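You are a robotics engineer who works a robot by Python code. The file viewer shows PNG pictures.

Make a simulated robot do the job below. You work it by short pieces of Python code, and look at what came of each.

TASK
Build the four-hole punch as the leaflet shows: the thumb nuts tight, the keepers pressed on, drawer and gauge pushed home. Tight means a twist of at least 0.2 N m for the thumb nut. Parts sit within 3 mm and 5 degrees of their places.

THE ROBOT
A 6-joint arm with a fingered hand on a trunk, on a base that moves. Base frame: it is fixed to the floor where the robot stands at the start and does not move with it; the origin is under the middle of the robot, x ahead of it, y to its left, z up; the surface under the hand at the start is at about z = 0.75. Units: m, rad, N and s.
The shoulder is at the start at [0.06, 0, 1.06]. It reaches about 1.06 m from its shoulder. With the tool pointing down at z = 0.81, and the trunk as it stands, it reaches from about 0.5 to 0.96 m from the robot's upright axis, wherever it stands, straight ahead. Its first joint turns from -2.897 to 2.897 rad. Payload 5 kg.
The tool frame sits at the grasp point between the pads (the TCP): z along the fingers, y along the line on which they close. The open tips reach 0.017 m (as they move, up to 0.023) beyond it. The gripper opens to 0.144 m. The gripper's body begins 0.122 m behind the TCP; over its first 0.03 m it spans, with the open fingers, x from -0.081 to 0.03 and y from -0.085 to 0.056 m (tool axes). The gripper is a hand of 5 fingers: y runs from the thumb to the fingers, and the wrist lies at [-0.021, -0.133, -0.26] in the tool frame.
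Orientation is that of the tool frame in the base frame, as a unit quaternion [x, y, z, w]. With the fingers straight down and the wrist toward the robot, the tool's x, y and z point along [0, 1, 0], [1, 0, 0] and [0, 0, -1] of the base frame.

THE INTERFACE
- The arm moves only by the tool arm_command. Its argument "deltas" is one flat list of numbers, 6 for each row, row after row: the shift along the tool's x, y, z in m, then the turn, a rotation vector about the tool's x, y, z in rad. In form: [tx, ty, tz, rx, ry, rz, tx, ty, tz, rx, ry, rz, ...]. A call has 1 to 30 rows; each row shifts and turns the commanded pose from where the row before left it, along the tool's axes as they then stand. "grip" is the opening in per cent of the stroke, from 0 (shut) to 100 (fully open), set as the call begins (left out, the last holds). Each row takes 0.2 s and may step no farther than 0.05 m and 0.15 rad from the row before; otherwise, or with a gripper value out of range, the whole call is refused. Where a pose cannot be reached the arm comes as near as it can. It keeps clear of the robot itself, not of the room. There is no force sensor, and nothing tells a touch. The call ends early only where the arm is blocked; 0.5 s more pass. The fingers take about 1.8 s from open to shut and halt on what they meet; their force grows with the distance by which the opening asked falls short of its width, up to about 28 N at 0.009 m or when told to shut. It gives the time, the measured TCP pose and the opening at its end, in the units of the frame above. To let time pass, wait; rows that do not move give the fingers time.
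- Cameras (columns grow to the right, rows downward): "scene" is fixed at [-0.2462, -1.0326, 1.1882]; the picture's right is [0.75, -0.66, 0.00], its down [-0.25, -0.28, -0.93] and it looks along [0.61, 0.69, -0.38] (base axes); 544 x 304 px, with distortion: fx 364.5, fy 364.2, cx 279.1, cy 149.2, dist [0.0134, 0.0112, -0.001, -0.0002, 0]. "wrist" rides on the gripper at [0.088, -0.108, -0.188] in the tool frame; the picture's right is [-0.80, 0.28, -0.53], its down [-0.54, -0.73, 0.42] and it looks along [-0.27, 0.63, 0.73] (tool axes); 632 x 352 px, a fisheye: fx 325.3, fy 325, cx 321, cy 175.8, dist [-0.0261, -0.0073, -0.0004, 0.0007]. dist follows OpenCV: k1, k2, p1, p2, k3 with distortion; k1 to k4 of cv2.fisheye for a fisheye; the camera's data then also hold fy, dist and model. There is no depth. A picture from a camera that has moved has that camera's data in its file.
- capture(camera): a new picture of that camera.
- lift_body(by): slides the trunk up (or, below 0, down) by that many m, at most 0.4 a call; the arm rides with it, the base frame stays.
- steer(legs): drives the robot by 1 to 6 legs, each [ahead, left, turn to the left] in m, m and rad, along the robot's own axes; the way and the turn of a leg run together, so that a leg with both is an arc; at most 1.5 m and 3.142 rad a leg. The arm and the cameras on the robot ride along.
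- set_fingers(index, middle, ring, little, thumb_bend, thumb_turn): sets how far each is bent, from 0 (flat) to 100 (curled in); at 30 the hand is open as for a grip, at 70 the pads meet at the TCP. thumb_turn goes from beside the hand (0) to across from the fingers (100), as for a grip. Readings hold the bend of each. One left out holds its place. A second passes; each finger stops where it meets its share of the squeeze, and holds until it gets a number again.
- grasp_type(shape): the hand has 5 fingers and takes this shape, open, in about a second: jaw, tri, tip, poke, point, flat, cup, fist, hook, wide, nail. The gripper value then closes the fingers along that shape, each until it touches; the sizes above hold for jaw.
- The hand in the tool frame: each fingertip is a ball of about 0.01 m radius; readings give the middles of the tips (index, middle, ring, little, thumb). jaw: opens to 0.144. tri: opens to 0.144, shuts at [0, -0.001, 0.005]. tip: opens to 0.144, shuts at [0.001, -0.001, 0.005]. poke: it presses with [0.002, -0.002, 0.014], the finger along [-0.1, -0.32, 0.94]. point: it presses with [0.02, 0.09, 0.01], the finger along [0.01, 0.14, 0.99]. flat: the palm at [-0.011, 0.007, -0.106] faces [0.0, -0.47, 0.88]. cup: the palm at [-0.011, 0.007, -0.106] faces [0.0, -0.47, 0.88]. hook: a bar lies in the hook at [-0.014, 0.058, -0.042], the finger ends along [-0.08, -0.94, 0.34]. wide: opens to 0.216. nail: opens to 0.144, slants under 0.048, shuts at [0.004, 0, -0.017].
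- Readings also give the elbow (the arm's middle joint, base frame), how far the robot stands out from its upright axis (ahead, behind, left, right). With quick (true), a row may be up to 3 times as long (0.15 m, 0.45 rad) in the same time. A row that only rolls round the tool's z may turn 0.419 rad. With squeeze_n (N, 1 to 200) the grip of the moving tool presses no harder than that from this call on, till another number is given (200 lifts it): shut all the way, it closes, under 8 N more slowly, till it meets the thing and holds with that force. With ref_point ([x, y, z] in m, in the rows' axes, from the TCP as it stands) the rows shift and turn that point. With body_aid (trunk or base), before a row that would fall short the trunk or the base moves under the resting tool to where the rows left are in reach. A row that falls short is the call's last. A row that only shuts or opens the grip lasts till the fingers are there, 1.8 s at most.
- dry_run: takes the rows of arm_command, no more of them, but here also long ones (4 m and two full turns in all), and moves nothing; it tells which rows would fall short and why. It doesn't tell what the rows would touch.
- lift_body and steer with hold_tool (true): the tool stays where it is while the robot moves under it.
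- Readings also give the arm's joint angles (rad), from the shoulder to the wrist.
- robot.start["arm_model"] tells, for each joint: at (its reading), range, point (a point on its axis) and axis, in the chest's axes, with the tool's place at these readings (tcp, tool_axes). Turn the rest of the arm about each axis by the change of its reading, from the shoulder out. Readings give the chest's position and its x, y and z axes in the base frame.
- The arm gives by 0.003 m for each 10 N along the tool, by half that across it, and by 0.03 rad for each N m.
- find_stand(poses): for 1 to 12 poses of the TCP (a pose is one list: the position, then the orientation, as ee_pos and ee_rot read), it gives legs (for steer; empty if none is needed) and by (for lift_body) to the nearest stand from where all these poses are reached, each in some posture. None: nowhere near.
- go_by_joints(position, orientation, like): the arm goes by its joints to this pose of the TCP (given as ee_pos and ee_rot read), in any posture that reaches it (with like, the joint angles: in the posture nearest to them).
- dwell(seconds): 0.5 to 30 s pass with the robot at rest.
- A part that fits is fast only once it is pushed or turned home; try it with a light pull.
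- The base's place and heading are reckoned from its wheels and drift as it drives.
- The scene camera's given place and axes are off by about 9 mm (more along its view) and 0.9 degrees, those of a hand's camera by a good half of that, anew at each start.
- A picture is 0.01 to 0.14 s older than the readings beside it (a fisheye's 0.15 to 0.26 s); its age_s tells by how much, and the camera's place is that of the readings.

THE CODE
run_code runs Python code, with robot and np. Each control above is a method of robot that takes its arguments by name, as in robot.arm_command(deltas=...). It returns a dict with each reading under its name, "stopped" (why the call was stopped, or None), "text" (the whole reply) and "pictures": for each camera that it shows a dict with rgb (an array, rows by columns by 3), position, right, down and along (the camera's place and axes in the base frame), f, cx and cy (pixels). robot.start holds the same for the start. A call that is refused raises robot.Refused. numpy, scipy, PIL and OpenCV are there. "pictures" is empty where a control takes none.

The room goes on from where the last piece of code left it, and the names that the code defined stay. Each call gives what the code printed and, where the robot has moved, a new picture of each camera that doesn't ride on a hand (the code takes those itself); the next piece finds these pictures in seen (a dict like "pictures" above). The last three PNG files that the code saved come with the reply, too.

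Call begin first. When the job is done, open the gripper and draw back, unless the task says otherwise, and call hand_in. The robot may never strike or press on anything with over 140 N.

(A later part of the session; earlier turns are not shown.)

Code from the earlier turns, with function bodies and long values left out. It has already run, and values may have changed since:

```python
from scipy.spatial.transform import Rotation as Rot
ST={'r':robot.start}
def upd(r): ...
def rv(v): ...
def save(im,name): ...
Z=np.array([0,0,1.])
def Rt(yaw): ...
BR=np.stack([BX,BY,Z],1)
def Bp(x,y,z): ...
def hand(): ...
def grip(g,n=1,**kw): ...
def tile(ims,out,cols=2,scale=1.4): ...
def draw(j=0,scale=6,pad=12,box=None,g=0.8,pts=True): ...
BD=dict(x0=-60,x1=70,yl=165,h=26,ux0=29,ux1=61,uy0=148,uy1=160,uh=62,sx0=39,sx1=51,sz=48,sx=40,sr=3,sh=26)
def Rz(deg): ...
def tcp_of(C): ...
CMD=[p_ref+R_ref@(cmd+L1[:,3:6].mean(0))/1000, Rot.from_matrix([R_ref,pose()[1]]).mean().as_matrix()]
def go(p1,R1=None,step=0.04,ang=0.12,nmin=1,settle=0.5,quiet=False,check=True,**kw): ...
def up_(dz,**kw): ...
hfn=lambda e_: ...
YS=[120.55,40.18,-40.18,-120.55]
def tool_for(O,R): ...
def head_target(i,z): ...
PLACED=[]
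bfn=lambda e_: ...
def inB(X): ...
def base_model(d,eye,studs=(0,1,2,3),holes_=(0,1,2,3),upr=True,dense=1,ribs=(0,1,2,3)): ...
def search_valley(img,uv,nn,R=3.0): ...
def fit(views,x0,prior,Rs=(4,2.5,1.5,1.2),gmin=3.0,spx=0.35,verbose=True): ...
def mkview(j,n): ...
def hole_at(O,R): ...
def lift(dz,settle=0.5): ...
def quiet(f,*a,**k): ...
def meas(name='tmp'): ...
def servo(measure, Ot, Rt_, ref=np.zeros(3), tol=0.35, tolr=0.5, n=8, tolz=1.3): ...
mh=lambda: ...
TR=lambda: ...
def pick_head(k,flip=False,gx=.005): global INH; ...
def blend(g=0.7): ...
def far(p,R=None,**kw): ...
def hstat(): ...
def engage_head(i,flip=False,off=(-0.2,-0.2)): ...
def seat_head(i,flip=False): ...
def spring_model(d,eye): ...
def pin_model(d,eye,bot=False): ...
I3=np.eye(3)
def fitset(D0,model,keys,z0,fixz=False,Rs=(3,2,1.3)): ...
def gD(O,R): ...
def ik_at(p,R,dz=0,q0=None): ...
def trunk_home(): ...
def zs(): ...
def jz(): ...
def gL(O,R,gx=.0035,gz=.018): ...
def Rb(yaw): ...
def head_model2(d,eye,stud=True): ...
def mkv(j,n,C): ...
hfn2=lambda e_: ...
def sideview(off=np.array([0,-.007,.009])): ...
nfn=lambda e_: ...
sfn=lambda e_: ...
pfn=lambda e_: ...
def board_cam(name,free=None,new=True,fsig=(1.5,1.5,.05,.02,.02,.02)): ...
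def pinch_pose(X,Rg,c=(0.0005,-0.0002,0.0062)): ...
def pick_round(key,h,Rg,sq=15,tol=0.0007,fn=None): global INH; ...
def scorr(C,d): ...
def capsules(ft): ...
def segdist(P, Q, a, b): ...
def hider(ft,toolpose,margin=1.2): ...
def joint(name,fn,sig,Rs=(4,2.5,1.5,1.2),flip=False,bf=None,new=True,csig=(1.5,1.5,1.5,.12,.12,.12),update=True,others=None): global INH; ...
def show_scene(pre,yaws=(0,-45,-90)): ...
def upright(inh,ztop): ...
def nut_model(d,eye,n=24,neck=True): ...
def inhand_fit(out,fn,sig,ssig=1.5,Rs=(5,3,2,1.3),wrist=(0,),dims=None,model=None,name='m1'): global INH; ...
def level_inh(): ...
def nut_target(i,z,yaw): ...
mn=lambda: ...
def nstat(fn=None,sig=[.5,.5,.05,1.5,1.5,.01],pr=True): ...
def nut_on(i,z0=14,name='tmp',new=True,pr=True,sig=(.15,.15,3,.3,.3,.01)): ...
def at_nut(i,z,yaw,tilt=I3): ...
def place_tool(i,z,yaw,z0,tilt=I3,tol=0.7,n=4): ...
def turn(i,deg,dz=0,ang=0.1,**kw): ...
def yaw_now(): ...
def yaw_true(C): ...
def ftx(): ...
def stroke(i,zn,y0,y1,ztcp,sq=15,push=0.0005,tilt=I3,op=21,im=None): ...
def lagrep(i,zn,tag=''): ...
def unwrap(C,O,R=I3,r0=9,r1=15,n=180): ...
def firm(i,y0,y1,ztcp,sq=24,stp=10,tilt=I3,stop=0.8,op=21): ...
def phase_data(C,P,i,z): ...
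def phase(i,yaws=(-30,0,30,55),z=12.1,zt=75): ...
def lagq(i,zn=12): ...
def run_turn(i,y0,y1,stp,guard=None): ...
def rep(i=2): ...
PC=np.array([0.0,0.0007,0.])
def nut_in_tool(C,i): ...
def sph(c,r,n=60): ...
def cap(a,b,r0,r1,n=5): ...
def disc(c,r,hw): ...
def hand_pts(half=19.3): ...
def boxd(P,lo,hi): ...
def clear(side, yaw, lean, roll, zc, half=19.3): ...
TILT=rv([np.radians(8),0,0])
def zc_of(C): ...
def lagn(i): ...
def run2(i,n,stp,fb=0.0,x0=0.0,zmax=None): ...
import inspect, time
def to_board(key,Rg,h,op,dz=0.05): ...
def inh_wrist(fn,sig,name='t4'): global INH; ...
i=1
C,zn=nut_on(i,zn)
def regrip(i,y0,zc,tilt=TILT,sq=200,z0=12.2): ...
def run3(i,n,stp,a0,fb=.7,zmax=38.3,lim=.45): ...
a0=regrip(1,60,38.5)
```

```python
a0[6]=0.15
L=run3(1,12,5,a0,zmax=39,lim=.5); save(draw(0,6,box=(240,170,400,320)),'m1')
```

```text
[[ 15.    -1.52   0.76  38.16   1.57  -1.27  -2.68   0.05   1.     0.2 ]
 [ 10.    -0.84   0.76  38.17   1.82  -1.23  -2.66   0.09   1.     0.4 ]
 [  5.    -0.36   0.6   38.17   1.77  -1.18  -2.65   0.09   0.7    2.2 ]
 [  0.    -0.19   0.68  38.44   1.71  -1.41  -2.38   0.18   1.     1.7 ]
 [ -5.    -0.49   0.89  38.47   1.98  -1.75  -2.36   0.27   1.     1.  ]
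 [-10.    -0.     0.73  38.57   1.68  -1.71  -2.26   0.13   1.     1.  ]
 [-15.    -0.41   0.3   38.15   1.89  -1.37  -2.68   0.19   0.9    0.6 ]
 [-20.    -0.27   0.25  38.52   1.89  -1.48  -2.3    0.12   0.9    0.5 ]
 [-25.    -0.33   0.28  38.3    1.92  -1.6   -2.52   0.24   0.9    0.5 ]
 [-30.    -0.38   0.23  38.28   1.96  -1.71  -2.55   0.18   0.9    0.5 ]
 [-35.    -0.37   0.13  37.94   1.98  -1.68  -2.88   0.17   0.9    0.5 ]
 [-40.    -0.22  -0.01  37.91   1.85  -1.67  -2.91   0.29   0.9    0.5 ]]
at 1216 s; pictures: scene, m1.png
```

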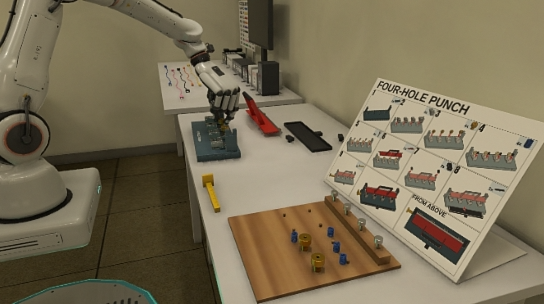

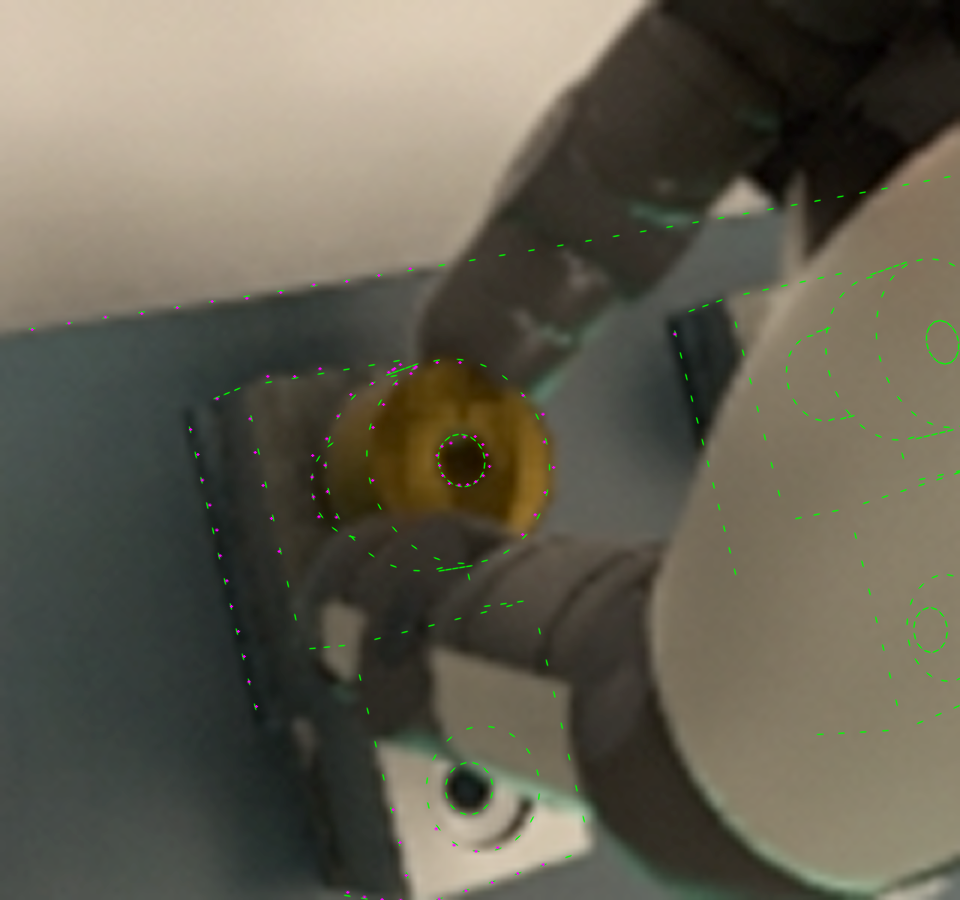

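```python
a0[6]=0.2
L=run3(1,10,5,a0,zmax=39,lim=.5)
```

```text
[[-45.    -0.31  -0.09  37.8    1.71  -1.68  -3.02   0.26   0.9    0.5 ]
 [-50.    -0.24  -0.13  37.67   1.59  -1.74  -3.15   0.04   0.9    0.5 ]
 [-55.    -0.3   -0.07  37.77   1.58  -1.91  -3.05   0.16   0.9    0.5 ]
 [-60.    -0.03  -0.23  39.04   1.22  -2.04  -1.78  -0.03   4.1    0.5 ]
 [-65.     0.1   -0.31  38.2    0.83  -1.95  -2.58   0.19   4.1    1.3 ]
 [-70.    -0.02  -0.15  39.07   0.57  -2.3   -1.71   0.1    1.     1.6 ]
 [-75.     0.43  -0.55  38.41  -0.15  -1.86  -2.29   0.24   0.8    2.4 ]
 [-80.     0.1   -0.3   37.91  -0.45  -2.04  -2.8    0.18   0.8    1.7 ]
 [-85.    -0.24  -0.23  38.14  -0.46  -2.08  -2.57   0.13   3.1    0.3 ]
 [-90.    -0.32  -0.39  38.73  -0.49  -1.94  -1.98   0.21   2.1    0.8 ]]
at 1228 s; pictures: scene
```

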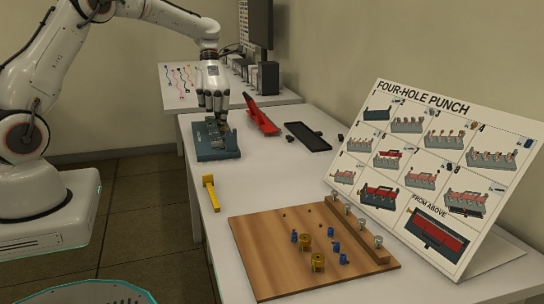

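```python
grip(19); upd(robot.dwell(seconds=.5)); blend(.8)
a0=regrip(1,40,38.0); a0[6]=0.2; L=run3(1,20,6,a0,zmax=38.6,lim=.45)
```

```text
zn 12.28 
free [-1.35  0.72 37.83  1.63  0.05 -1.13  0.33  0.8  -0.3 ] 
held [-1.06  0.52 37.48  1.34  0.29 -1.48  0.36  7.4  -2.5 ]
guard
[[ 33.88  -1.84  -0.15  37.38   2.1    0.93  -1.58   0.16   0.4    2.6 ]
 [ 27.88  -1.27  -0.13  37.62   2.81   0.85  -1.33   0.07   0.4    2.6 ]
 [ 21.88  -1.73  -0.15  37.43   4.14   0.73  -1.52   0.11   0.4    2.3 ]
 [ 15.88  -1.17  -0.37  37.5    4.73   0.7   -1.45   0.22   1.7    1.4 ]
 [  9.88  -0.49  -0.6   37.52   4.79   0.54  -1.42   0.28   1.7    1.4 ]
 [  3.88  -0.55  -0.42  37.5    5.06  -0.06  -1.44   0.38   1.7    0.7 ]
 [ -2.12  -0.47  -0.71  37.59   5.19  -0.25  -1.35   0.15   2.4    0.6 ]
 [ -8.12  -0.54  -1.    37.71   5.38  -0.44  -1.23   0.32   2.4    0.6 ]
 [-14.12  -0.38  -1.18  37.55   5.35  -0.71  -1.39   0.36   2.4    0.6 ]
 [-20.12   3.21  -2.22  38.42   1.71  -0.3   -0.52   0.06  11.9   -3.2 ]
 [-26.12   4.    -2.14  38.1   -1.68  -0.82  -0.84   0.19   2.1    6.4 ]]
at 1254 s; pictures: scene
```

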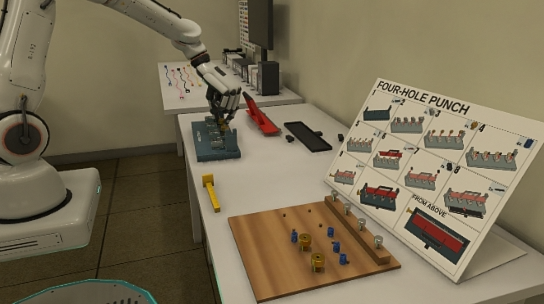

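```python
C,zn=nut_on(1,12.2); im0=draw(0,6,box=(240,170,400,320)); hand()
grip(19); upd(robot.dwell(seconds=.5)); print(lagn(1)); blend(.8); C=joint('tmp',None,None); C,zn=nut_on(1,12.2); im1=draw(0,6,box=(240,170,400,320)); tile([im0,im1],'m1',scale=1)
```

```text
nut z 12.31 +- 0.41 xy [-0.01  0.03] | tcp [42.   35.29 38.15] yaw -25.9 true-cmd [-1.6  -1.09 -0.85]
tip 0.0149 [66.0, 100.0, 100.0, 100.0, 64.0, 99.0] [[2.1, 15.7, 5.8], [-12.2, -4.1, -83.3], [-35.9, -5.6, -94.0], [-52.5, -8.3, -100.7], [6.4, -21.9, 4.9]]
[ 2.09 -2.91 38.94  0.24 -0.15 -0.01  0.16  0.   -0.3 ]
fit n [243] med|r| [0.2]
cam corr [-0.05  0.19 -0.24 -0.03  0.09  0.07] sd [0.06 0.04 0.12]
nut z 12.45 +- 0.41 xy [0.01 0.03] | tcp [43.57 36.66 38.98] yaw -25.9 true-cmd [-0.58  0.18 -0.23]
at 1256 s; pictures: scene, m1.png
```

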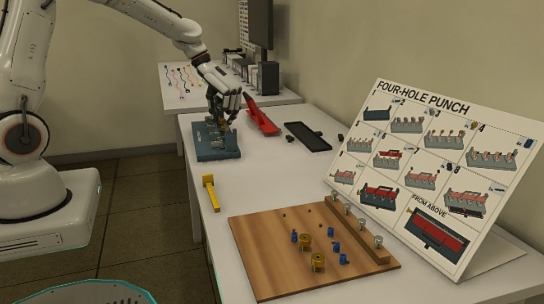

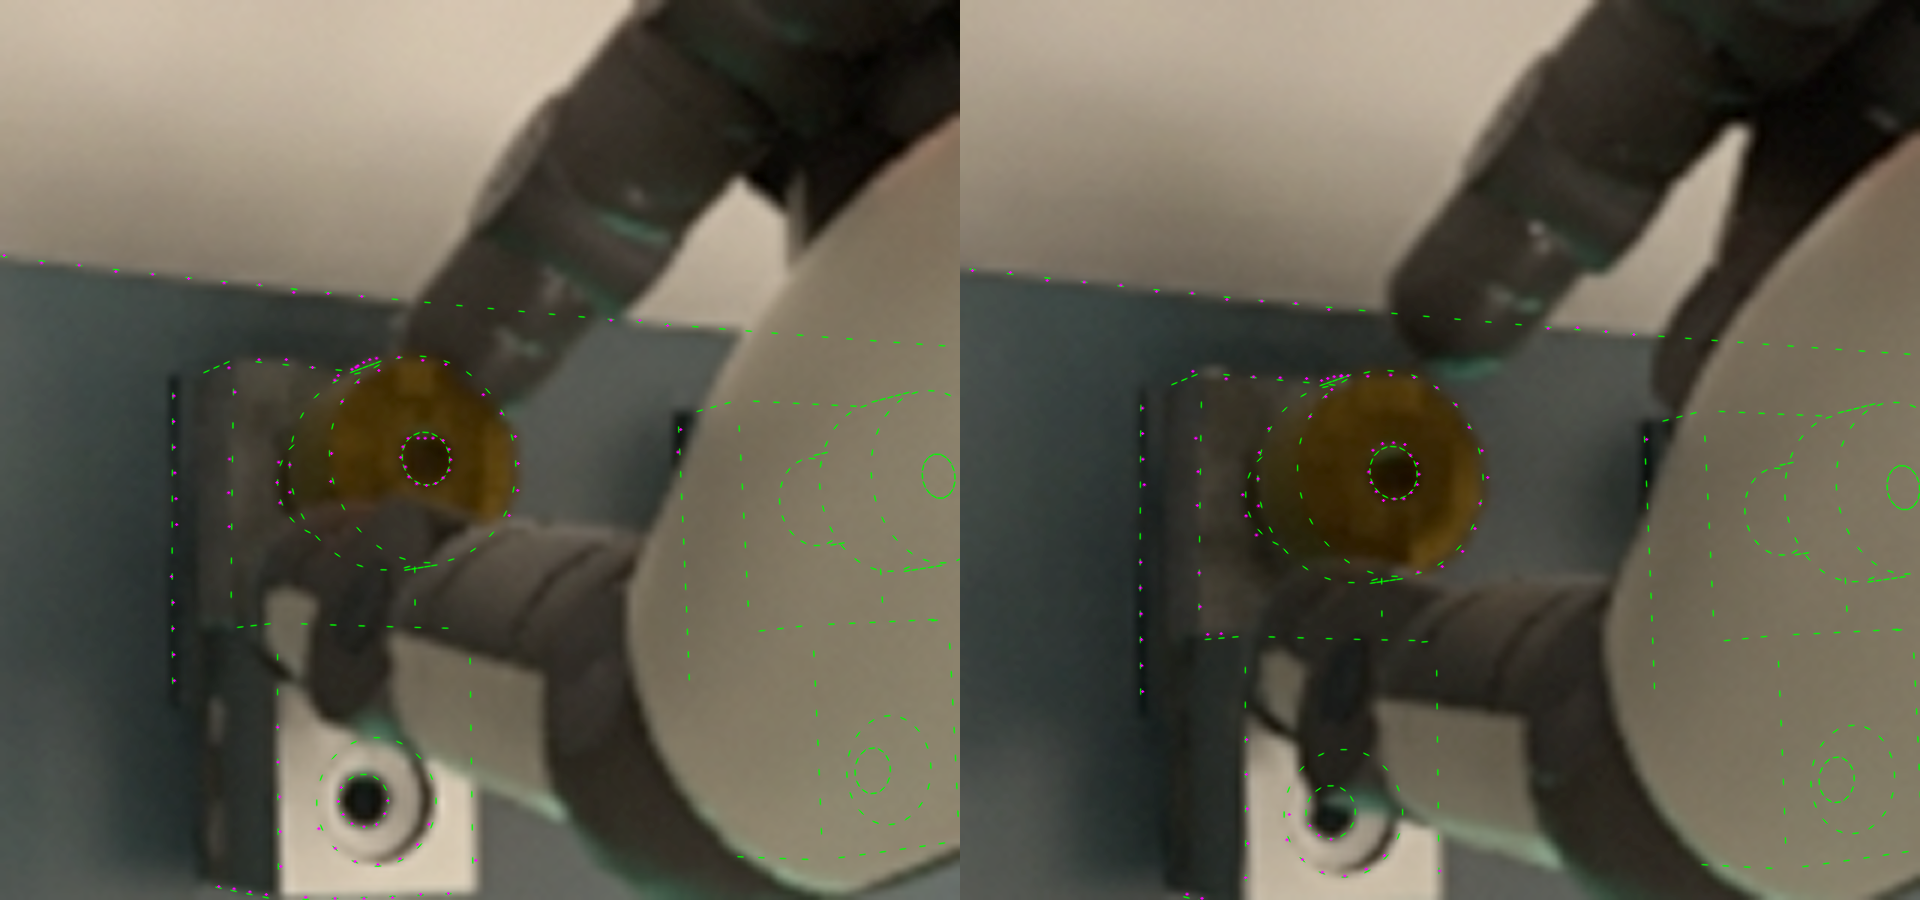

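```python
lift(0.012); blend(.8); up_(0.025,quiet=True); trunk_home(); ph0=phase(1)
```

```text
-30 12.4 [(-11.3, 0.09, 2405), (-14.1, 0.11, 2539), (13.8, 0.22, 1024)]
   0 12.21 [(14.8, 0.13, 3656), (-14.8, 0.14, 1873), (-12.8, 0.09, 1696)]
   30 12.06 [(-13.0, 0.17, 4801), (-10.3, 0.21, 1159), (-10.2, 0.16, 1213)]
   55 11.91 [(14.7, 0.21, 5965), (-13.8, 0.2, 1444), (6.2, 0.33, 372)]
phase -14.1 amp 0.144
at 1268 s; pictures: scene
```

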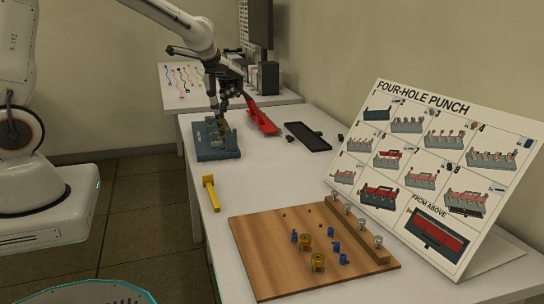

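```python
def run3(i,n,stp,a0,fb=.7,zmax=38.3,lim=9,ylag0=.2,latmax=2.0):
    L=[]; dx=0; dz=0
    for k in range(n):
        c=CMD[0]+CMD[1]@(PC+[0,0,.005]); R=Rz(-stp)@CMD[1]
        quiet(go,c-R@(PC+[0,0,.005])+R[:,0]*dx/1000+Z*dz/1000,R,ang=.06,quiet=True); a=lagn(i); L.append(np.r_[yaw_now(),a]); dx=fb*a[0]
        ex=a[3]-a0[3]
        if abs(ex-dx)>latmax and ex*dx<0: dx=0
        dz=-min(max(a[2]-zmax,0),1.5) if zmax is not None and a[5]-a0[5]<6 else 0
        if abs(a[0])>3.5 or a[2]>42: print('guard'); break
        if a[6]-ylag0>lim: print('tight?'); break
    L=np.array(L); print('   yaw   nut x     y   pinch z  lag x      y      z   yawlag  idx   thumb'); print(L); return L
def down_to(i,y0,tilt=TILT,op=19):
    grip(op); go(*at_nut(i,60,y0,tilt),quiet=True); blend(.5); quiet(place_tool,i,50,y0,12.1,tilt,tol=.6,n=4); lift(-0.0115)
down_to(1,20); a0=regrip(1,20,37.6); L=run3(1,13,3,a0)
```

```text
go err [-1.4 -0.8 -4.9] [-0.19 -0.03 -0.36]
zn 11.93 
free [-0.17  0.67 37.9  -0.12 -1.17 -1.65  0.25  0.    0.1 ] 
held [-0.25  0.84 37.71 -0.04 -1.33 -1.84  0.14  1.   -1.4 ]
   yaw   nut x     y   pinch z  lag x      y      z   yawlag  idx   thumb
[[ 17.    -0.31   0.83  37.94  -0.05  -1.36  -1.61   0.28   1.    -0.5 ]
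 [ 14.     0.03   0.6   38.1   -0.25  -1.15  -1.45   0.41   0.7   -1.3 ]
 [ 11.     0.17   0.46  38.21  -0.49  -0.97  -1.34   0.42   0.7    0.1 ]
 [  8.     0.05   0.31  38.    -0.56  -0.78  -1.55   0.47   0.7    0.1 ]
 [  5.    -0.02   0.49  38.05  -0.6   -0.96  -1.5    0.54   0.7    0.1 ]
 [  2.     0.15   0.35  37.96  -0.83  -0.76  -1.59   0.29   0.7    0.6 ]
 [ -1.     0.1    0.53  38.41  -0.95  -0.97  -1.14   0.29   0.7    0.6 ]
 [ -4.    -0.12   0.44  38.36  -0.86  -0.81  -1.09   0.39   0.7    0.6 ]
 [ -7.    -0.27   0.63  38.21  -0.69  -0.95  -1.17   0.46   0.7    0.6 ]
 [-10.    -0.27   0.69  38.24  -0.57  -0.95  -1.14   0.37   1.2    0.6 ]
 [-13.    -0.5    0.69  38.23  -0.2   -0.94  -1.16   0.42   1.2    0.4 ]
 [-16.     0.31   0.4   38.08  -0.71  -0.58  -1.31   0.26   0.3    1.4 ]
 [-19.     0.32   0.28  38.03  -0.98  -0.39  -1.36   0.28   0.3    1.4 ]]
at 1291 s; pictures: scene
```

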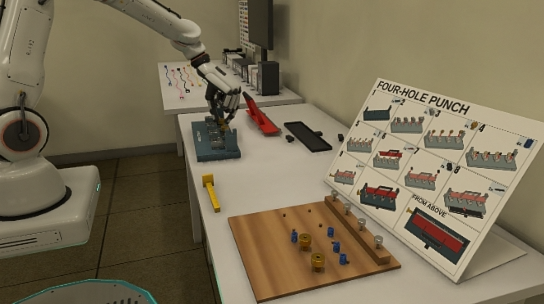

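```python
L=run3(1,12,3,a0)
```

```text
yaw   nut x     y   pinch z  lag x      y      z   yawlag  idx   thumb
[[-22.     0.62   0.37  37.98  -1.33  -0.45  -1.4    0.36   0.3    2.  ]
 [-25.     0.43   0.23  37.99  -1.62  -0.29  -1.4    0.45   0.3    0.8 ]
 [-28.    -0.23   0.35  37.84  -1.32  -0.3   -1.55   0.21   0.3    0.8 ]
 [-31.    -0.23   0.34  37.66  -1.19  -0.2   -1.72   0.28   0.3    0.4 ]
 [-34.    -0.18   0.41  37.52  -1.12  -0.2   -1.87   0.41   0.3    0.4 ]
 [-37.    -0.19   0.3   37.53  -1.05   0.01  -1.86   0.05   0.3    0.4 ]
 [-40.    -0.34   0.25  37.62  -0.78   0.14  -1.77   0.03   0.3    0.4 ]
 [-43.    -0.44   0.31  37.8   -0.49   0.1   -1.58   0.17   0.3    0.4 ]
 [-46.    -0.13   0.22  37.92  -0.5    0.2   -1.46   0.41   2.9    1.2 ]
 [-49.     0.24   0.32  37.77  -0.84   0.17  -1.61   0.46   2.9    0.6 ]
 [-52.     0.08   0.49  37.83  -0.83   0.    -1.55   0.36   2.9    0.6 ]
 [-55.     0.11   0.6   37.96  -0.97  -0.09  -1.42   0.4    2.9    0.7 ]]
at 1304 s; pictures: scene
```

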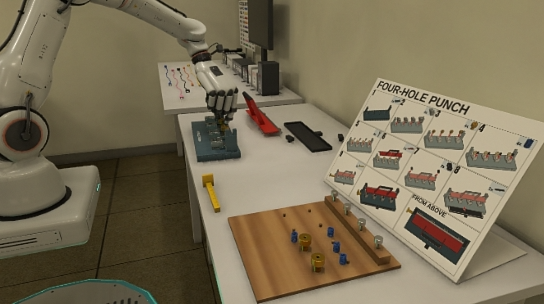

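```python
L=run3(1,7,5,a0,lim=.55)
```

```text
yaw   nut x     y   pinch z  lag x      y      z   yawlag  idx   thumb
[[-60.     0.27   0.45  38.01  -1.14   0.14  -1.38   0.01   2.9    2.3 ]
 [-65.     0.3    0.4   38.    -1.37   0.28  -1.38   0.48   2.8    2.3 ]
 [-70.    -0.32   0.6   38.66  -0.99   0.06  -0.72   0.2    2.8    2.3 ]
 [-75.    -0.13   0.28  38.42  -0.97   0.49  -0.6    0.44   2.8    2.3 ]
 [-80.    -0.33   0.34  37.84  -0.67   0.57  -1.06   0.2    2.8    2.3 ]
 [-85.    -0.45   0.54  38.25  -0.31   0.4   -0.65   0.48   2.8    2.3 ]
 [-90.    -0.01   0.55  38.54  -0.42   0.44  -0.36   0.22   2.8    3.1 ]]
at 1312 s; pictures: scene
```

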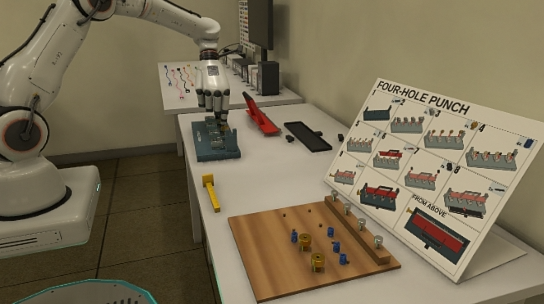

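```python
def away():
    grip(19); upd(robot.dwell(seconds=.5)); blend(.8); lift(0.014); blend(.8); up_(0.025,quiet=True); trunk_home()
away(); ph1=phase(1)
```

```text
-30 12.22 [(11.9, 0.14, 3740), (12.5, 0.2, 1521), (-3.8, 0.02, 378)]
   0 11.89 [(9.7, 0.16, 2000), (12.8, 0.16, 2879), (11.8, 0.1, 1638)]
   30 11.86 [(10.2, 0.13, 6023), (13.3, 0.17, 2244), (-13.7, 0.15, 1028)]
   55 11.8 [(13.1, 0.13, 2739), (8.2, 0.09, 1956), (8.6, 0.53, 717)]
phase 11.4 amp 0.137
at 1327 s; pictures: scene
```

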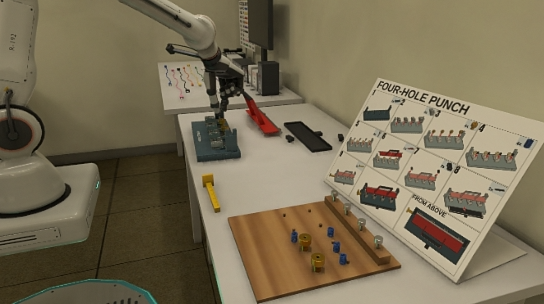

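```python
down_to(1,26); a0=regrip(1,26,37.6); L=run3(1,22,5,a0,lim=.6)
```

```text
zn 12.04 
free [-0.3   1.02 38.18 -0.35 -1.67  0.25  0.02  0.4   0.5 ] 
held [-0.62  0.77 38.01 -0.05 -1.41  0.08 -0.03 10.   -0.5 ]
guard
   yaw   nut x     y   pinch z  lag x      y      z   yawlag  idx   thumb
[[21.   -3.94  0.71 38.3   3.16 -1.34  0.37  0.19  7.5   6.  ]]
at 1338 s; pictures: scene
```

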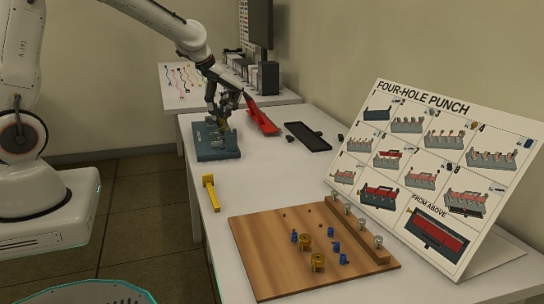

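```python
def centre(i,y0,zc,tilt=TILT,x0=0.4,tol=.35,n=6,z0=12):
    p,R=at_nut(i,zc,y0,tilt); p=p-R[:,0]*x0/1000
    for it in range(n):
        C,zn=nut_on(i,z0,pr=False); pp,RR=tcp_of(C); d=p-pp; w_=Rot.from_matrix(R@RR.T).as_rotvec()
        if (abs(d@R[:,0])<tol/1000 and abs(d@R[:,1])<0.0011 and abs(d[2])<0.0014 and np.linalg.norm(w_)<0.015) or it==n-1: break
        if np.linalg.norm(w_)<0.006: w_=w_*0
        if np.linalg.norm(d)<0.0012: go(CMD[0]+Z*0.002,quiet=True,settle=0); d=d-Z*0.002
        go(CMD[0]+d,rv(w_)@CMD[1],step=.01,ang=.12,quiet=True)
    if abs(d[2])>0.0004: lift(d[2])
    return zn
def regrip(i,y0,zc,tilt=TILT,sq=200,z0=12.0,x0=.4):
    if abs(y0-yaw_now())>1: turn(i,y0-yaw_now(),ang=.15)
    zn=quiet(centre,i,y0,zc,tilt,x0,z0=z0); a0=lagn(i); grip(0,squeeze_n=10); a1=lagn(i); grip(0,n=2,squeeze_n=sq); a=lagn(i); print('zn',round(zn,2),'\nfree',a0,'\nsoft',a1,'\nheld',a); return a0
def letgo(op=19): grip(op); upd(robot.dwell(seconds=.5)); blend(.8)
letgo(); a0=regrip(1,26,37.6)
```

```text
zn 12.02 
free [-0.07  0.91 37.18  0.1  -0.84 -0.97  0.14  0.    0.7 ] 
soft [-0.29  1.06 37.16  0.32 -0.98 -0.99  0.19  0.8  -0.6 ] 
held [ 0.68  0.86 37.57 -0.66 -0.84 -0.58  0.12 13.   -3.4 ]
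at 1344 s; pictures: scene
```

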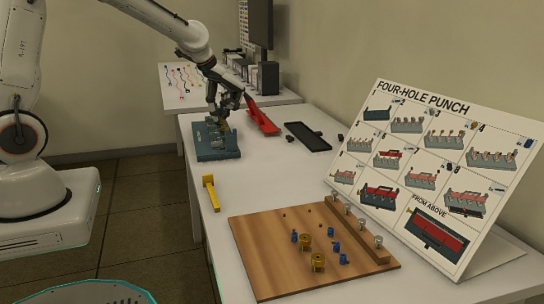

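```python
C,zn=nut_on(1,12.0); im0=draw(0,6,box=(240,170,400,320),pts=False); hand(); print(ST['r']['text'][:1500])
letgo(); C,zn=nut_on(1,12.0); im1=draw(0,6,box=(240,170,400,320),pts=False); tile([im0,im1],'m1',scale=1)
```

```text
nut z 12.0 +- 0.33 xy [-0.07 -0.07] | tcp [41.3  39.5  37.61] yaw 26.1 true-cmd [-0.55 -1.01 -0.59]
tip 0.0174 [69.0, 100.0, 100.0, 100.0, 65.0, 100.0] [[13.0, 12.6, 5.0], [-11.5, -3.1, -83.1], [-36.0, -7.2, -93.2], [-52.6, -8.3, -99.7], [-3.4, -19.0, 3.6]]
t: 1344.3
ee_pos: [0.4172, -0.0127, 0.8141]
ee_rot: [0.712, 0.699, -0.049, -0.049]
gripper_width: 0.0174
shape: tip
bend: [69.0, 100.0, 100.0, 100.0, 65.0, 100.0]
fingertips: [[0.013, 0.0126, 0.005], [-0.0115, -0.0031, -0.0831], [-0.036, -0.0072, -0.0932], [-0.0526, -0.0083, -0.0997], [-0.0034, -0.019, 0.0036]]
joint angles: [-0.517, 0.236, 0.0, 1.857, -0.278, 0.635, 0.042]
elbow: [-0.0539, -0.0684, 1.2617]
joints allow a turn about the tool's z of: [2.269, -2.094]
trunk travel left (down, up): [-0.335, 0.255]
robot x, y, heading: [-0.2283, -0.0572, -0.415]
stands out: [0.657, 0.319, 0.366, 0.319]
chest position: [-0.229, -0.0592, 0.9272]
chest axes: [[0.9165, -0.4, -0.0007], [0.4, 0.9165, -0.0012], [0.0011, 0.0008, 1.0]]
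nut z 11.87 +- 0.33 xy [-0.1 -0.1] | tcp [40.56 40.36 37.51] yaw 26.2 true-cmd [-0.14  0.13  0.14]
at 1346 s; pictures: scene, m1.png
```

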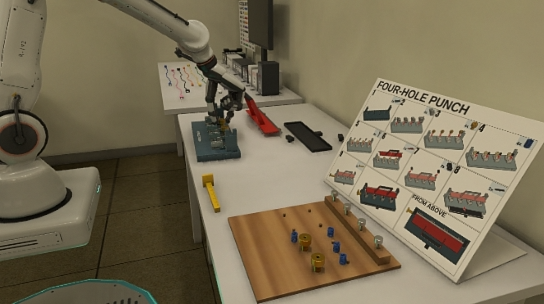

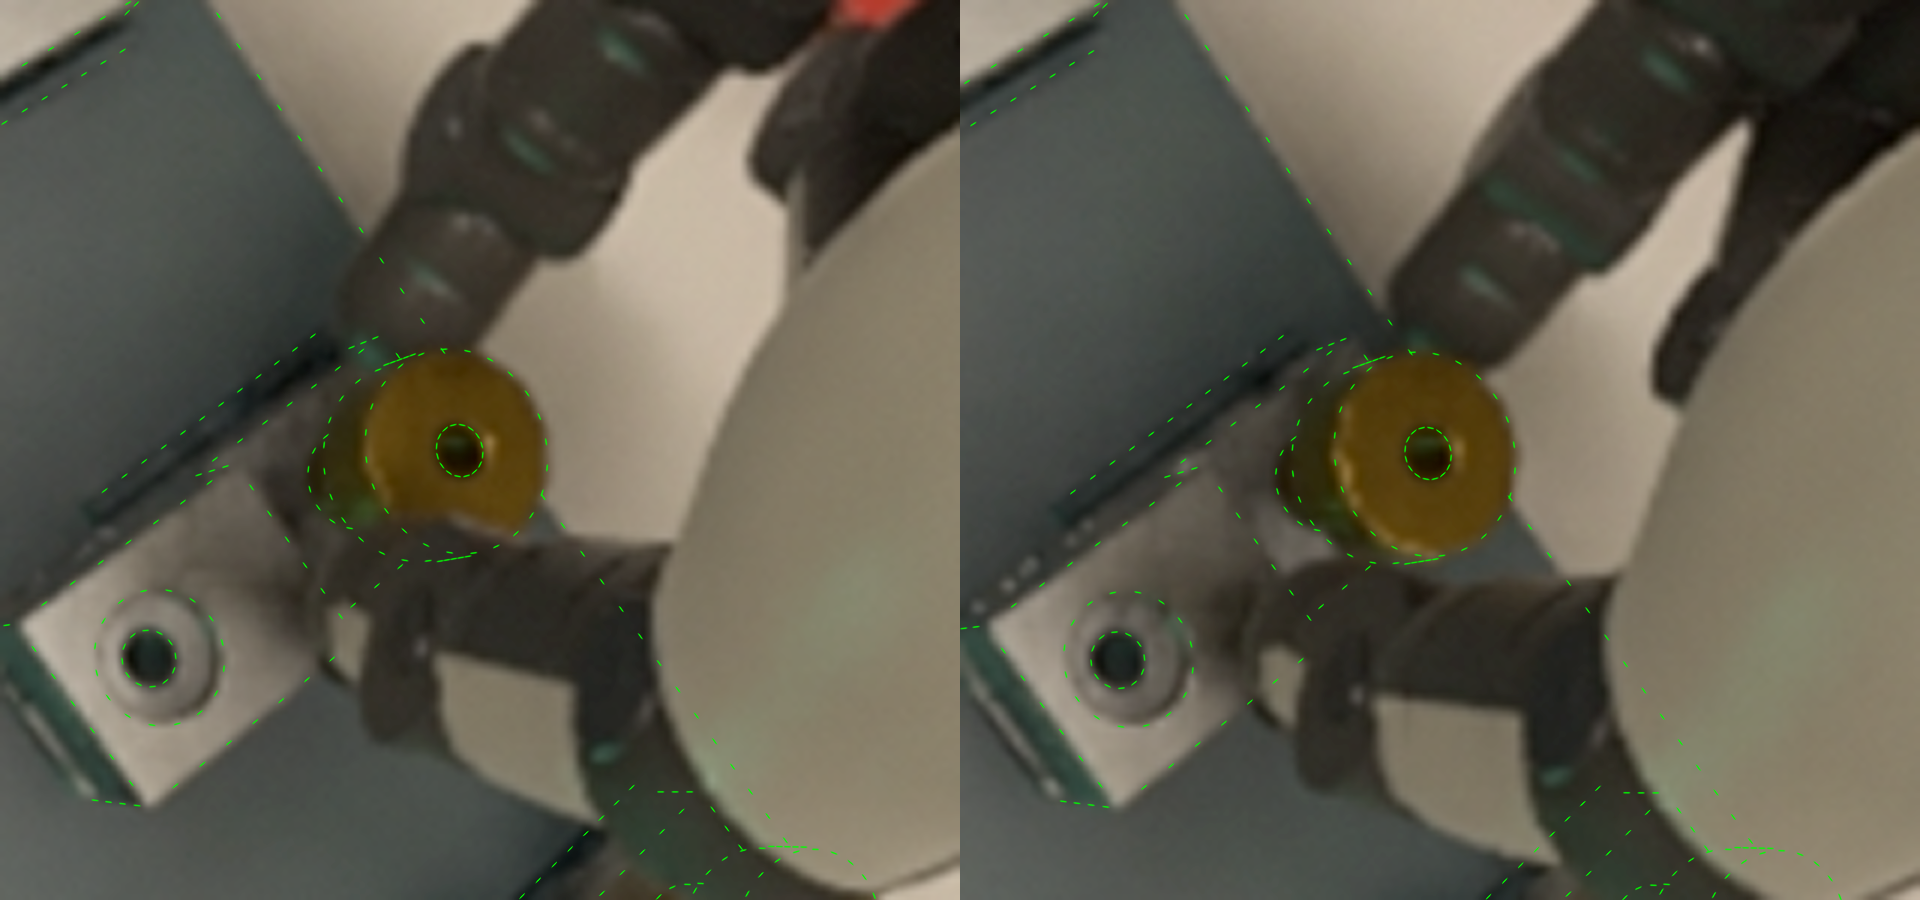

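```python
a0=regrip(1,26,37.8,sq=17); L=run3(1,22,5,a0,lim=.6)
```

```text
zn 11.86 
free [ 0.95 -0.23 37.56 -0.73  0.88  0.33 -0.08 -0.4  -0.4 ] 
soft [ 0.98 -0.49 37.36 -0.76  1.17  0.12 -0.04  1.    0.7 ] 
held [ 0.82 -0.4  37.52 -0.6   1.05  0.29 -0.02  1.    0.  ]
guard
   yaw   nut x     y   pinch z  lag x      y      z   yawlag  idx   thumb
[[20.71  0.23 -0.68 37.41 -0.02  1.33  0.17 -0.05  1.   -1.6 ]
 [15.71 -0.07 -0.78 37.43  0.11  1.41  0.19  0.6   1.   -1.8 ]
 [10.71  2.21 -1.01 37.48 -2.12  1.62  0.24  0.15  1.   -1.  ]
 [ 5.71  3.33 -0.81 37.47 -3.21  1.44  0.24  0.42  0.3  -1.  ]
 [ 0.71  3.52 -1.1  37.36 -3.44  1.75  0.13  0.2   1.   -1.7 ]]
at 1359 s; pictures: scene
```

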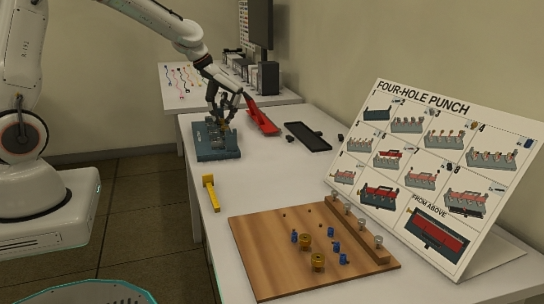

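```python
away(); ph2=phase(1)
down_to(1,-65,I3,op=20); a0=regrip(1,-65,35.8,tilt=I3,sq=20); L=run3(1,11,3,a0,zmax=36.5)
```

```text
-30 12.17 [(-8.1, 0.11, 3006), (-2.2, 0.16, 2670), (-11.6, 0.32, 532)]
   0 11.96 [(-9.0, 0.05, 4010), (-11.3, 0.03, 2775), (-6.6, 0.18, 2129)]
   30 11.82 [(-7.4, 0.09, 4275), (4.8, 0.02, 2198), (-4.5, 0.15, 1057)]
   55 11.79 [(-4.4, 0.09, 4631), (1.1, 0.07, 1242), (8.0, 0.18, 615)]
phase -6.1 amp 0.069
zn 12.54 
free [ 0.78  1.99 35.38 -0.91  0.   -0.91 -0.11 -0.2  -0.3 ] 
soft [ 0.4   0.96 34.96 -0.52  1.04 -1.33 -0.14  0.8   0.1 ] 
held [ 0.25  1.16 35.14 -0.37  0.83 -1.15 -0.06  0.8   0.2 ]
guard
   yaw   nut x     y   pinch z  lag x      y      z   yawlag  idx   thumb
[[-68.    -0.05   1.08  35.18  -0.02   0.89  -1.11   0.24   0.8   -1.6 ]
 [-71.    -0.04   1.07  35.27   0.04   0.92  -1.02   0.46   0.8   -1.6 ]
 [-74.    -0.17   1.03  34.85   0.26   0.94  -1.44   0.58   0.8   -1.6 ]
 [-77.     0.78   0.65  34.85  -0.5    1.31  -1.45   0.38   1.7   -0.4 ]
 [-80.     0.79   0.68  34.98  -0.94   1.28  -1.31   0.14   1.7   -0.4 ]
 [-83.     0.62   0.75  35.04  -1.26   1.22  -1.26   0.32   1.7   -0.1 ]
 [-86.     0.62   0.64  35.07  -1.61   1.36  -1.22   0.15   1.7   -0.1 ]
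 [-89.    -2.48  -0.03  34.79   1.09   2.07  -1.5    0.04   1.7   11.9 ]
 [-92.    -4.68   0.05  35.53   3.34   2.09  -0.76  -0.26   1.7    8.2 ]]
at 1399 s; pictures: scene
```

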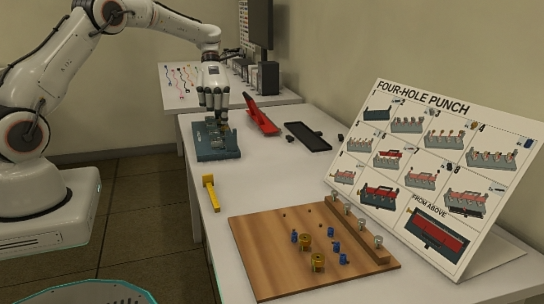

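```python
grip(21); upd(robot.dwell(seconds=.5)); blend(.8); lift(0.016); blend(.8); up_(0.025,quiet=True); trunk_home(); ph3=phase(1,yaws=(-60,-30,0,30,55))
```

```text
-60 12.16 [(8.6, 0.08, 796), (-10.0, 0.13, 310), (4.8, 0.09, 2297)]
   -30 12.26 [(5.0, 0.12, 2791), (4.7, 0.09, 2041), (1.9, 0.12, 947)]
   0 12.0 [(2.9, 0.07, 4011), (11.2, 0.09, 3169), (6.5, 0.06, 2213)]
go err [-3.1  1.6  0.1] [-0.16 -0.17 -0.14]
   30 11.93 [(7.9, 0.09, 6222), (9.0, 0.17, 2980), (14.9, 0.04, 2180)]
   55 11.67 [(6.6, 0.13, 2855), (8.0, 0.15, 1620), (2.8, 1.15, 562)]
phase 6.3 amp 0.092
at 1415 s; pictures: scene
```

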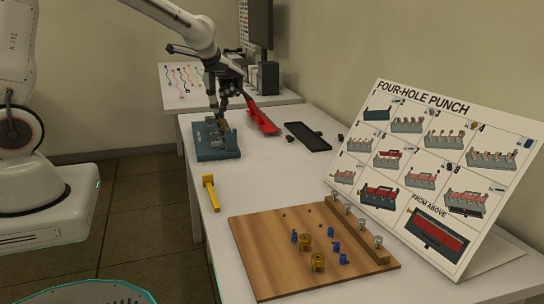

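```python
down_to(1,24); a0=regrip(1,24,37.9,sq=14); L=run3(1,2,3,a0); grip(0,n=2,squeeze_n=200); print(lagn(1)); L=run3(1,11,3,a0)
```

```text
go err [-3.2  0.9 -0.4] [-0.19 -0.04  0.2 ]
zn 12.08 
free [ 0.08  0.69 37.86 -0.01 -1.35 -0.33 -0.2  -0.1   1.  ] 
soft [ 0.31  0.54 37.56 -0.24 -1.16 -0.62 -0.25  1.    0.7 ] 
held [ 0.22  0.37 37.73 -0.14 -1.02 -0.46 -0.29  1.    0.7 ]
   yaw   nut x     y   pinch z  lag x      y      z   yawlag  idx   thumb
[[20.92 -0.33  0.5  37.97  0.31 -1.21 -0.22  0.02  1.   -1.6 ]
 [17.92 -0.15  0.68 38.18  0.29 -1.42 -0.01  0.08  1.   -0.6 ]]
[ 2.81  0.65 38.16 -2.66 -1.41 -0.03 -0.18  1.5   0.  ]
   yaw   nut x     y   pinch z  lag x      y      z   yawlag  idx   thumb
[[ 14.92  -0.66   0.57  37.93   0.72  -1.3   -0.25   0.07   1.7   -1.5 ]
 [ 11.92   0.31   0.38  38.     0.13  -1.1   -0.19   0.25   1.7   -1.5 ]
 [  8.92   2.08   0.08  38.11  -1.93  -0.84  -0.08   0.06   4.3    0.5 ]
 [  5.92   1.27  -0.07  37.96  -1.21  -0.65  -0.23   0.56   3.6    1.7 ]
 [  2.92   1.61  -0.06  38.02  -1.58  -0.69  -0.17   0.6    3.6    1.7 ]
 [ -0.08   1.75  -0.16  38.11  -1.8   -0.59  -0.08   0.51   3.8    0.2 ]
 [ -3.08   1.24  -0.08  38.15  -1.37  -0.68  -0.03   0.57   3.8    0.2 ]
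 [ -6.08   1.91   0.04  38.16  -2.11  -0.77  -0.03   0.67   3.8    3.2 ]
 [ -9.08   2.01   0.02  38.28  -2.29  -0.73   0.09   0.68   3.8    3.9 ]
 [-12.08   2.03  -0.13  38.02  -2.37  -0.54  -0.17   0.76   3.8    3.4 ]
 [-15.08   2.09  -0.06  37.99  -2.52  -0.58  -0.2    0.64   3.8    4.2 ]]
at 1438 s; pictures: scene
```

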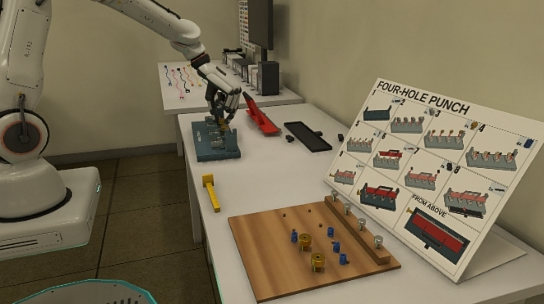

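```python
L=run3(1,4,3,a0); a=lagn(1); grip(19); upd(robot.dwell(seconds=.5)); b=lagn(1); print(a,'\n',b, 'springback Nm',np.radians(a[6]-b[6])/.03)
```

```text
yaw   nut x     y   pinch z  lag x      y      z   yawlag  idx   thumb
[[-18.08   2.04   0.06  38.34  -2.53  -0.71   0.15   0.74   3.8    4.2 ]
 [-21.08   2.01  -0.24  38.07  -2.56  -0.37  -0.08   0.83   3.8    2.7 ]
 [-24.08   1.79  -0.26  38.03  -2.44  -0.31  -0.11   0.49   3.1    2.7 ]
 [-27.08   1.22   0.01  38.35  -1.93  -0.6    0.2    0.65   3.1    2.1 ]]
[ 1.23  0.01 38.35 -1.93 -0.6   0.21  0.64  3.1   2.1 ] 
 [ 0.25  0.1  38.21 -0.96 -0.65  0.07 -0.04  0.6  -0.5 ] springback Nm 0.39852491446486377
at 1444 s; pictures: scene
```

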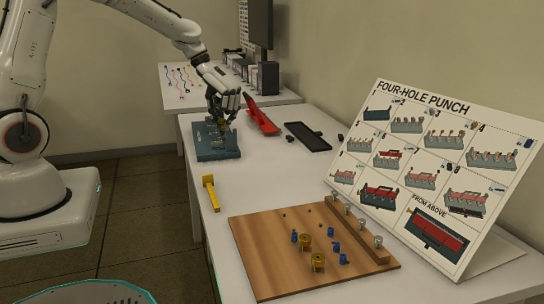

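```python
blend(.8); lift(0.014); blend(.8); up_(0.025,quiet=True); trunk_home(); ph4=phase(1,yaws=(-30,0,30,55))
PLACED.append((Bp(BD['sx'],YS[1],11.95),BR,nfn)); print([ (inB(o[0]).round(1)) for o in PLACED])
to_board('N2',Rt(-30),0.022,24)
C,O2,R2=board_cam('t1','N2'); save(draw(0,3,box=(100,60,500,340)),'m1'); hand()
```

```text
-30 12.13 [(8.8, 0.11, 4471), (8.3, 0.12, 2230), (-5.8, 0.2, 1655)]
   0 11.97 [(9.6, 0.19, 2983), (10.0, 0.17, 6983), (11.8, 0.09, 1964)]
   30 11.79 [(7.5, 0.19, 4427), (11.2, 0.17, 2856), (14.7, 0.12, 1708)]
   55 11.81 [(10.0, 0.18, 3466), (7.5, 0.08, 997), (7.4, 0.4, 652)]
phase 9.6 amp 0.133
[array([  0.5, 120.7,   0. ]), array([ 0.5, 40.6,  0. ]), array([  0.1, -39.7,   0. ]), array([  -0.7, -119.7,    0. ]), array([ 41.2, -40.2,  11.9]), array([41.2, 40.2, 12. ])]
go err [ 0.5 -1.1 -1.2] [-0.36  0.   -0.39]
fit n [391] med|r| [0.24]
cam [ 1.28  0.82  0.22 -0.   -0.    0.1 ] [0.1  0.11 0.15] obj [0.08 0.24 0.  ]
tip 0.0334 [60.0, 93.0, 95.0, 96.0, 61.0, 100.0] [[0.2, 27.1, 6.4], [-11.6, -5.9, -66.5], [-35.5, -9.6, -78.3], [-52.4, -11.0, -87.7], [0.1, -27.8, 4.3]]
at 1466 s; pictures: scene, m1.png
```

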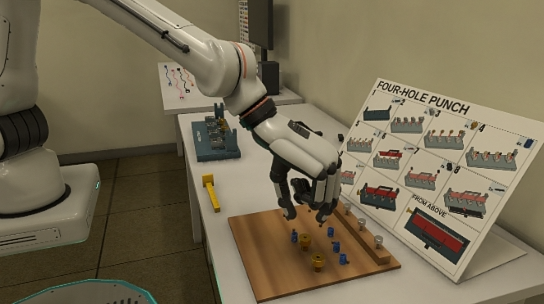

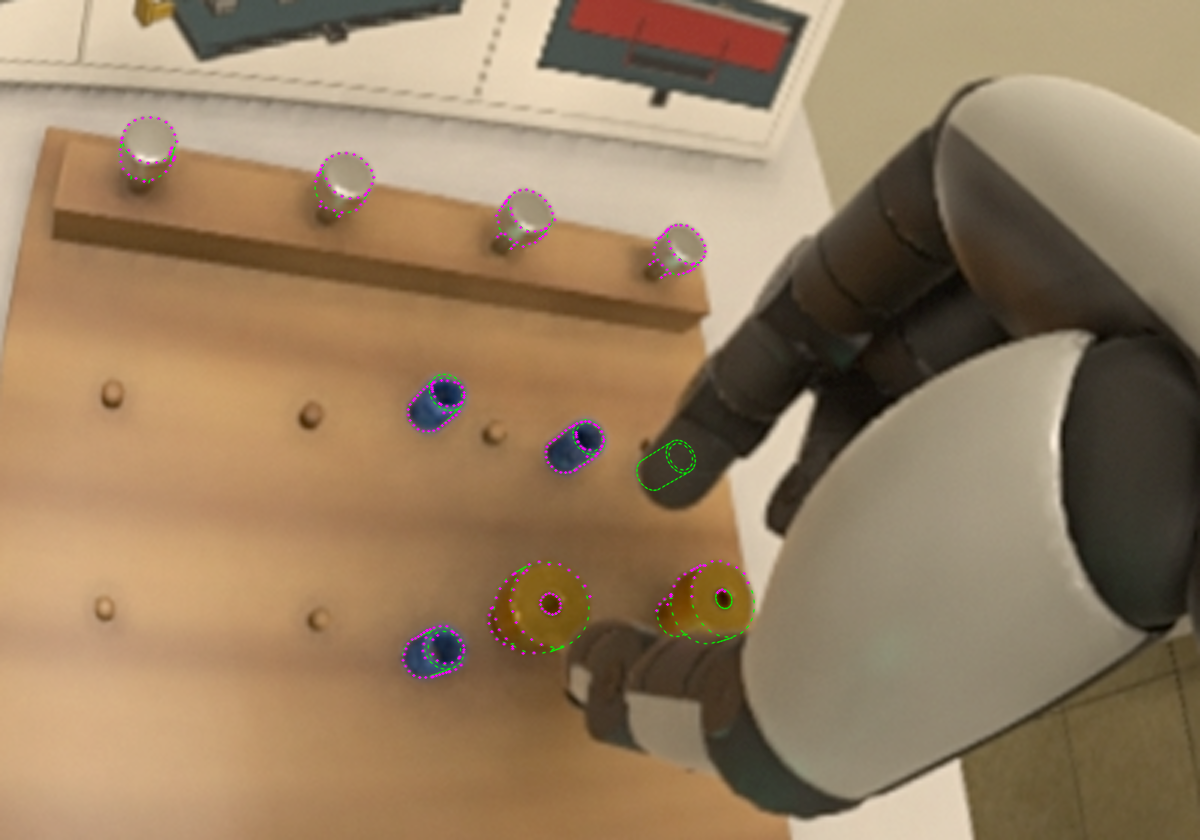

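```python
go(CMD[0],Rt(-15),quiet=True); blend(.5)
pick_round('N2',0.0205,Rt(-15),sq=15)
```

```text
fit n [327] med|r| [0.2]
cam [ 1.23  0.26 -0.21 -0.07 -0.02  0.01] [0.1  0.13 0.19] obj [-0.06  0.26 -0.  ]
d [ -1.35  -1.43 -12.49]
d [  0.45   0.28 -13.65]
fit n [296] med|r| [0.23]
cam [ 1.21  0.45 -0.77 -0.12  0.01 -0.01] [0.06 0.11 0.18] obj [-0.25  0.32  0.  ]
before [ 0.38  0.04 26.27]
tip 0.0207 [65.0, 100.0, 100.0, 100.0, 65.0, 100.0] [[0.6, 18.9, 5.2], [-12.3, -4.9, -82.0], [-35.8, -8.9, -92.6], [-52.6, -7.9, -98.8], [0.1, -20.0, 4.1]]
fit n [276] med|r| [0.25]
cam [ 1.25  0.38 -0.9  -0.11 -0.02  0.01] [0.06 0.11 0.18] obj [-0.29  0.07  0.01]
after [ 0.21  0.06 26.11] axis [ 0.01  0.   -1.  ]
at 1473 s; pictures: scene, m1.png
```

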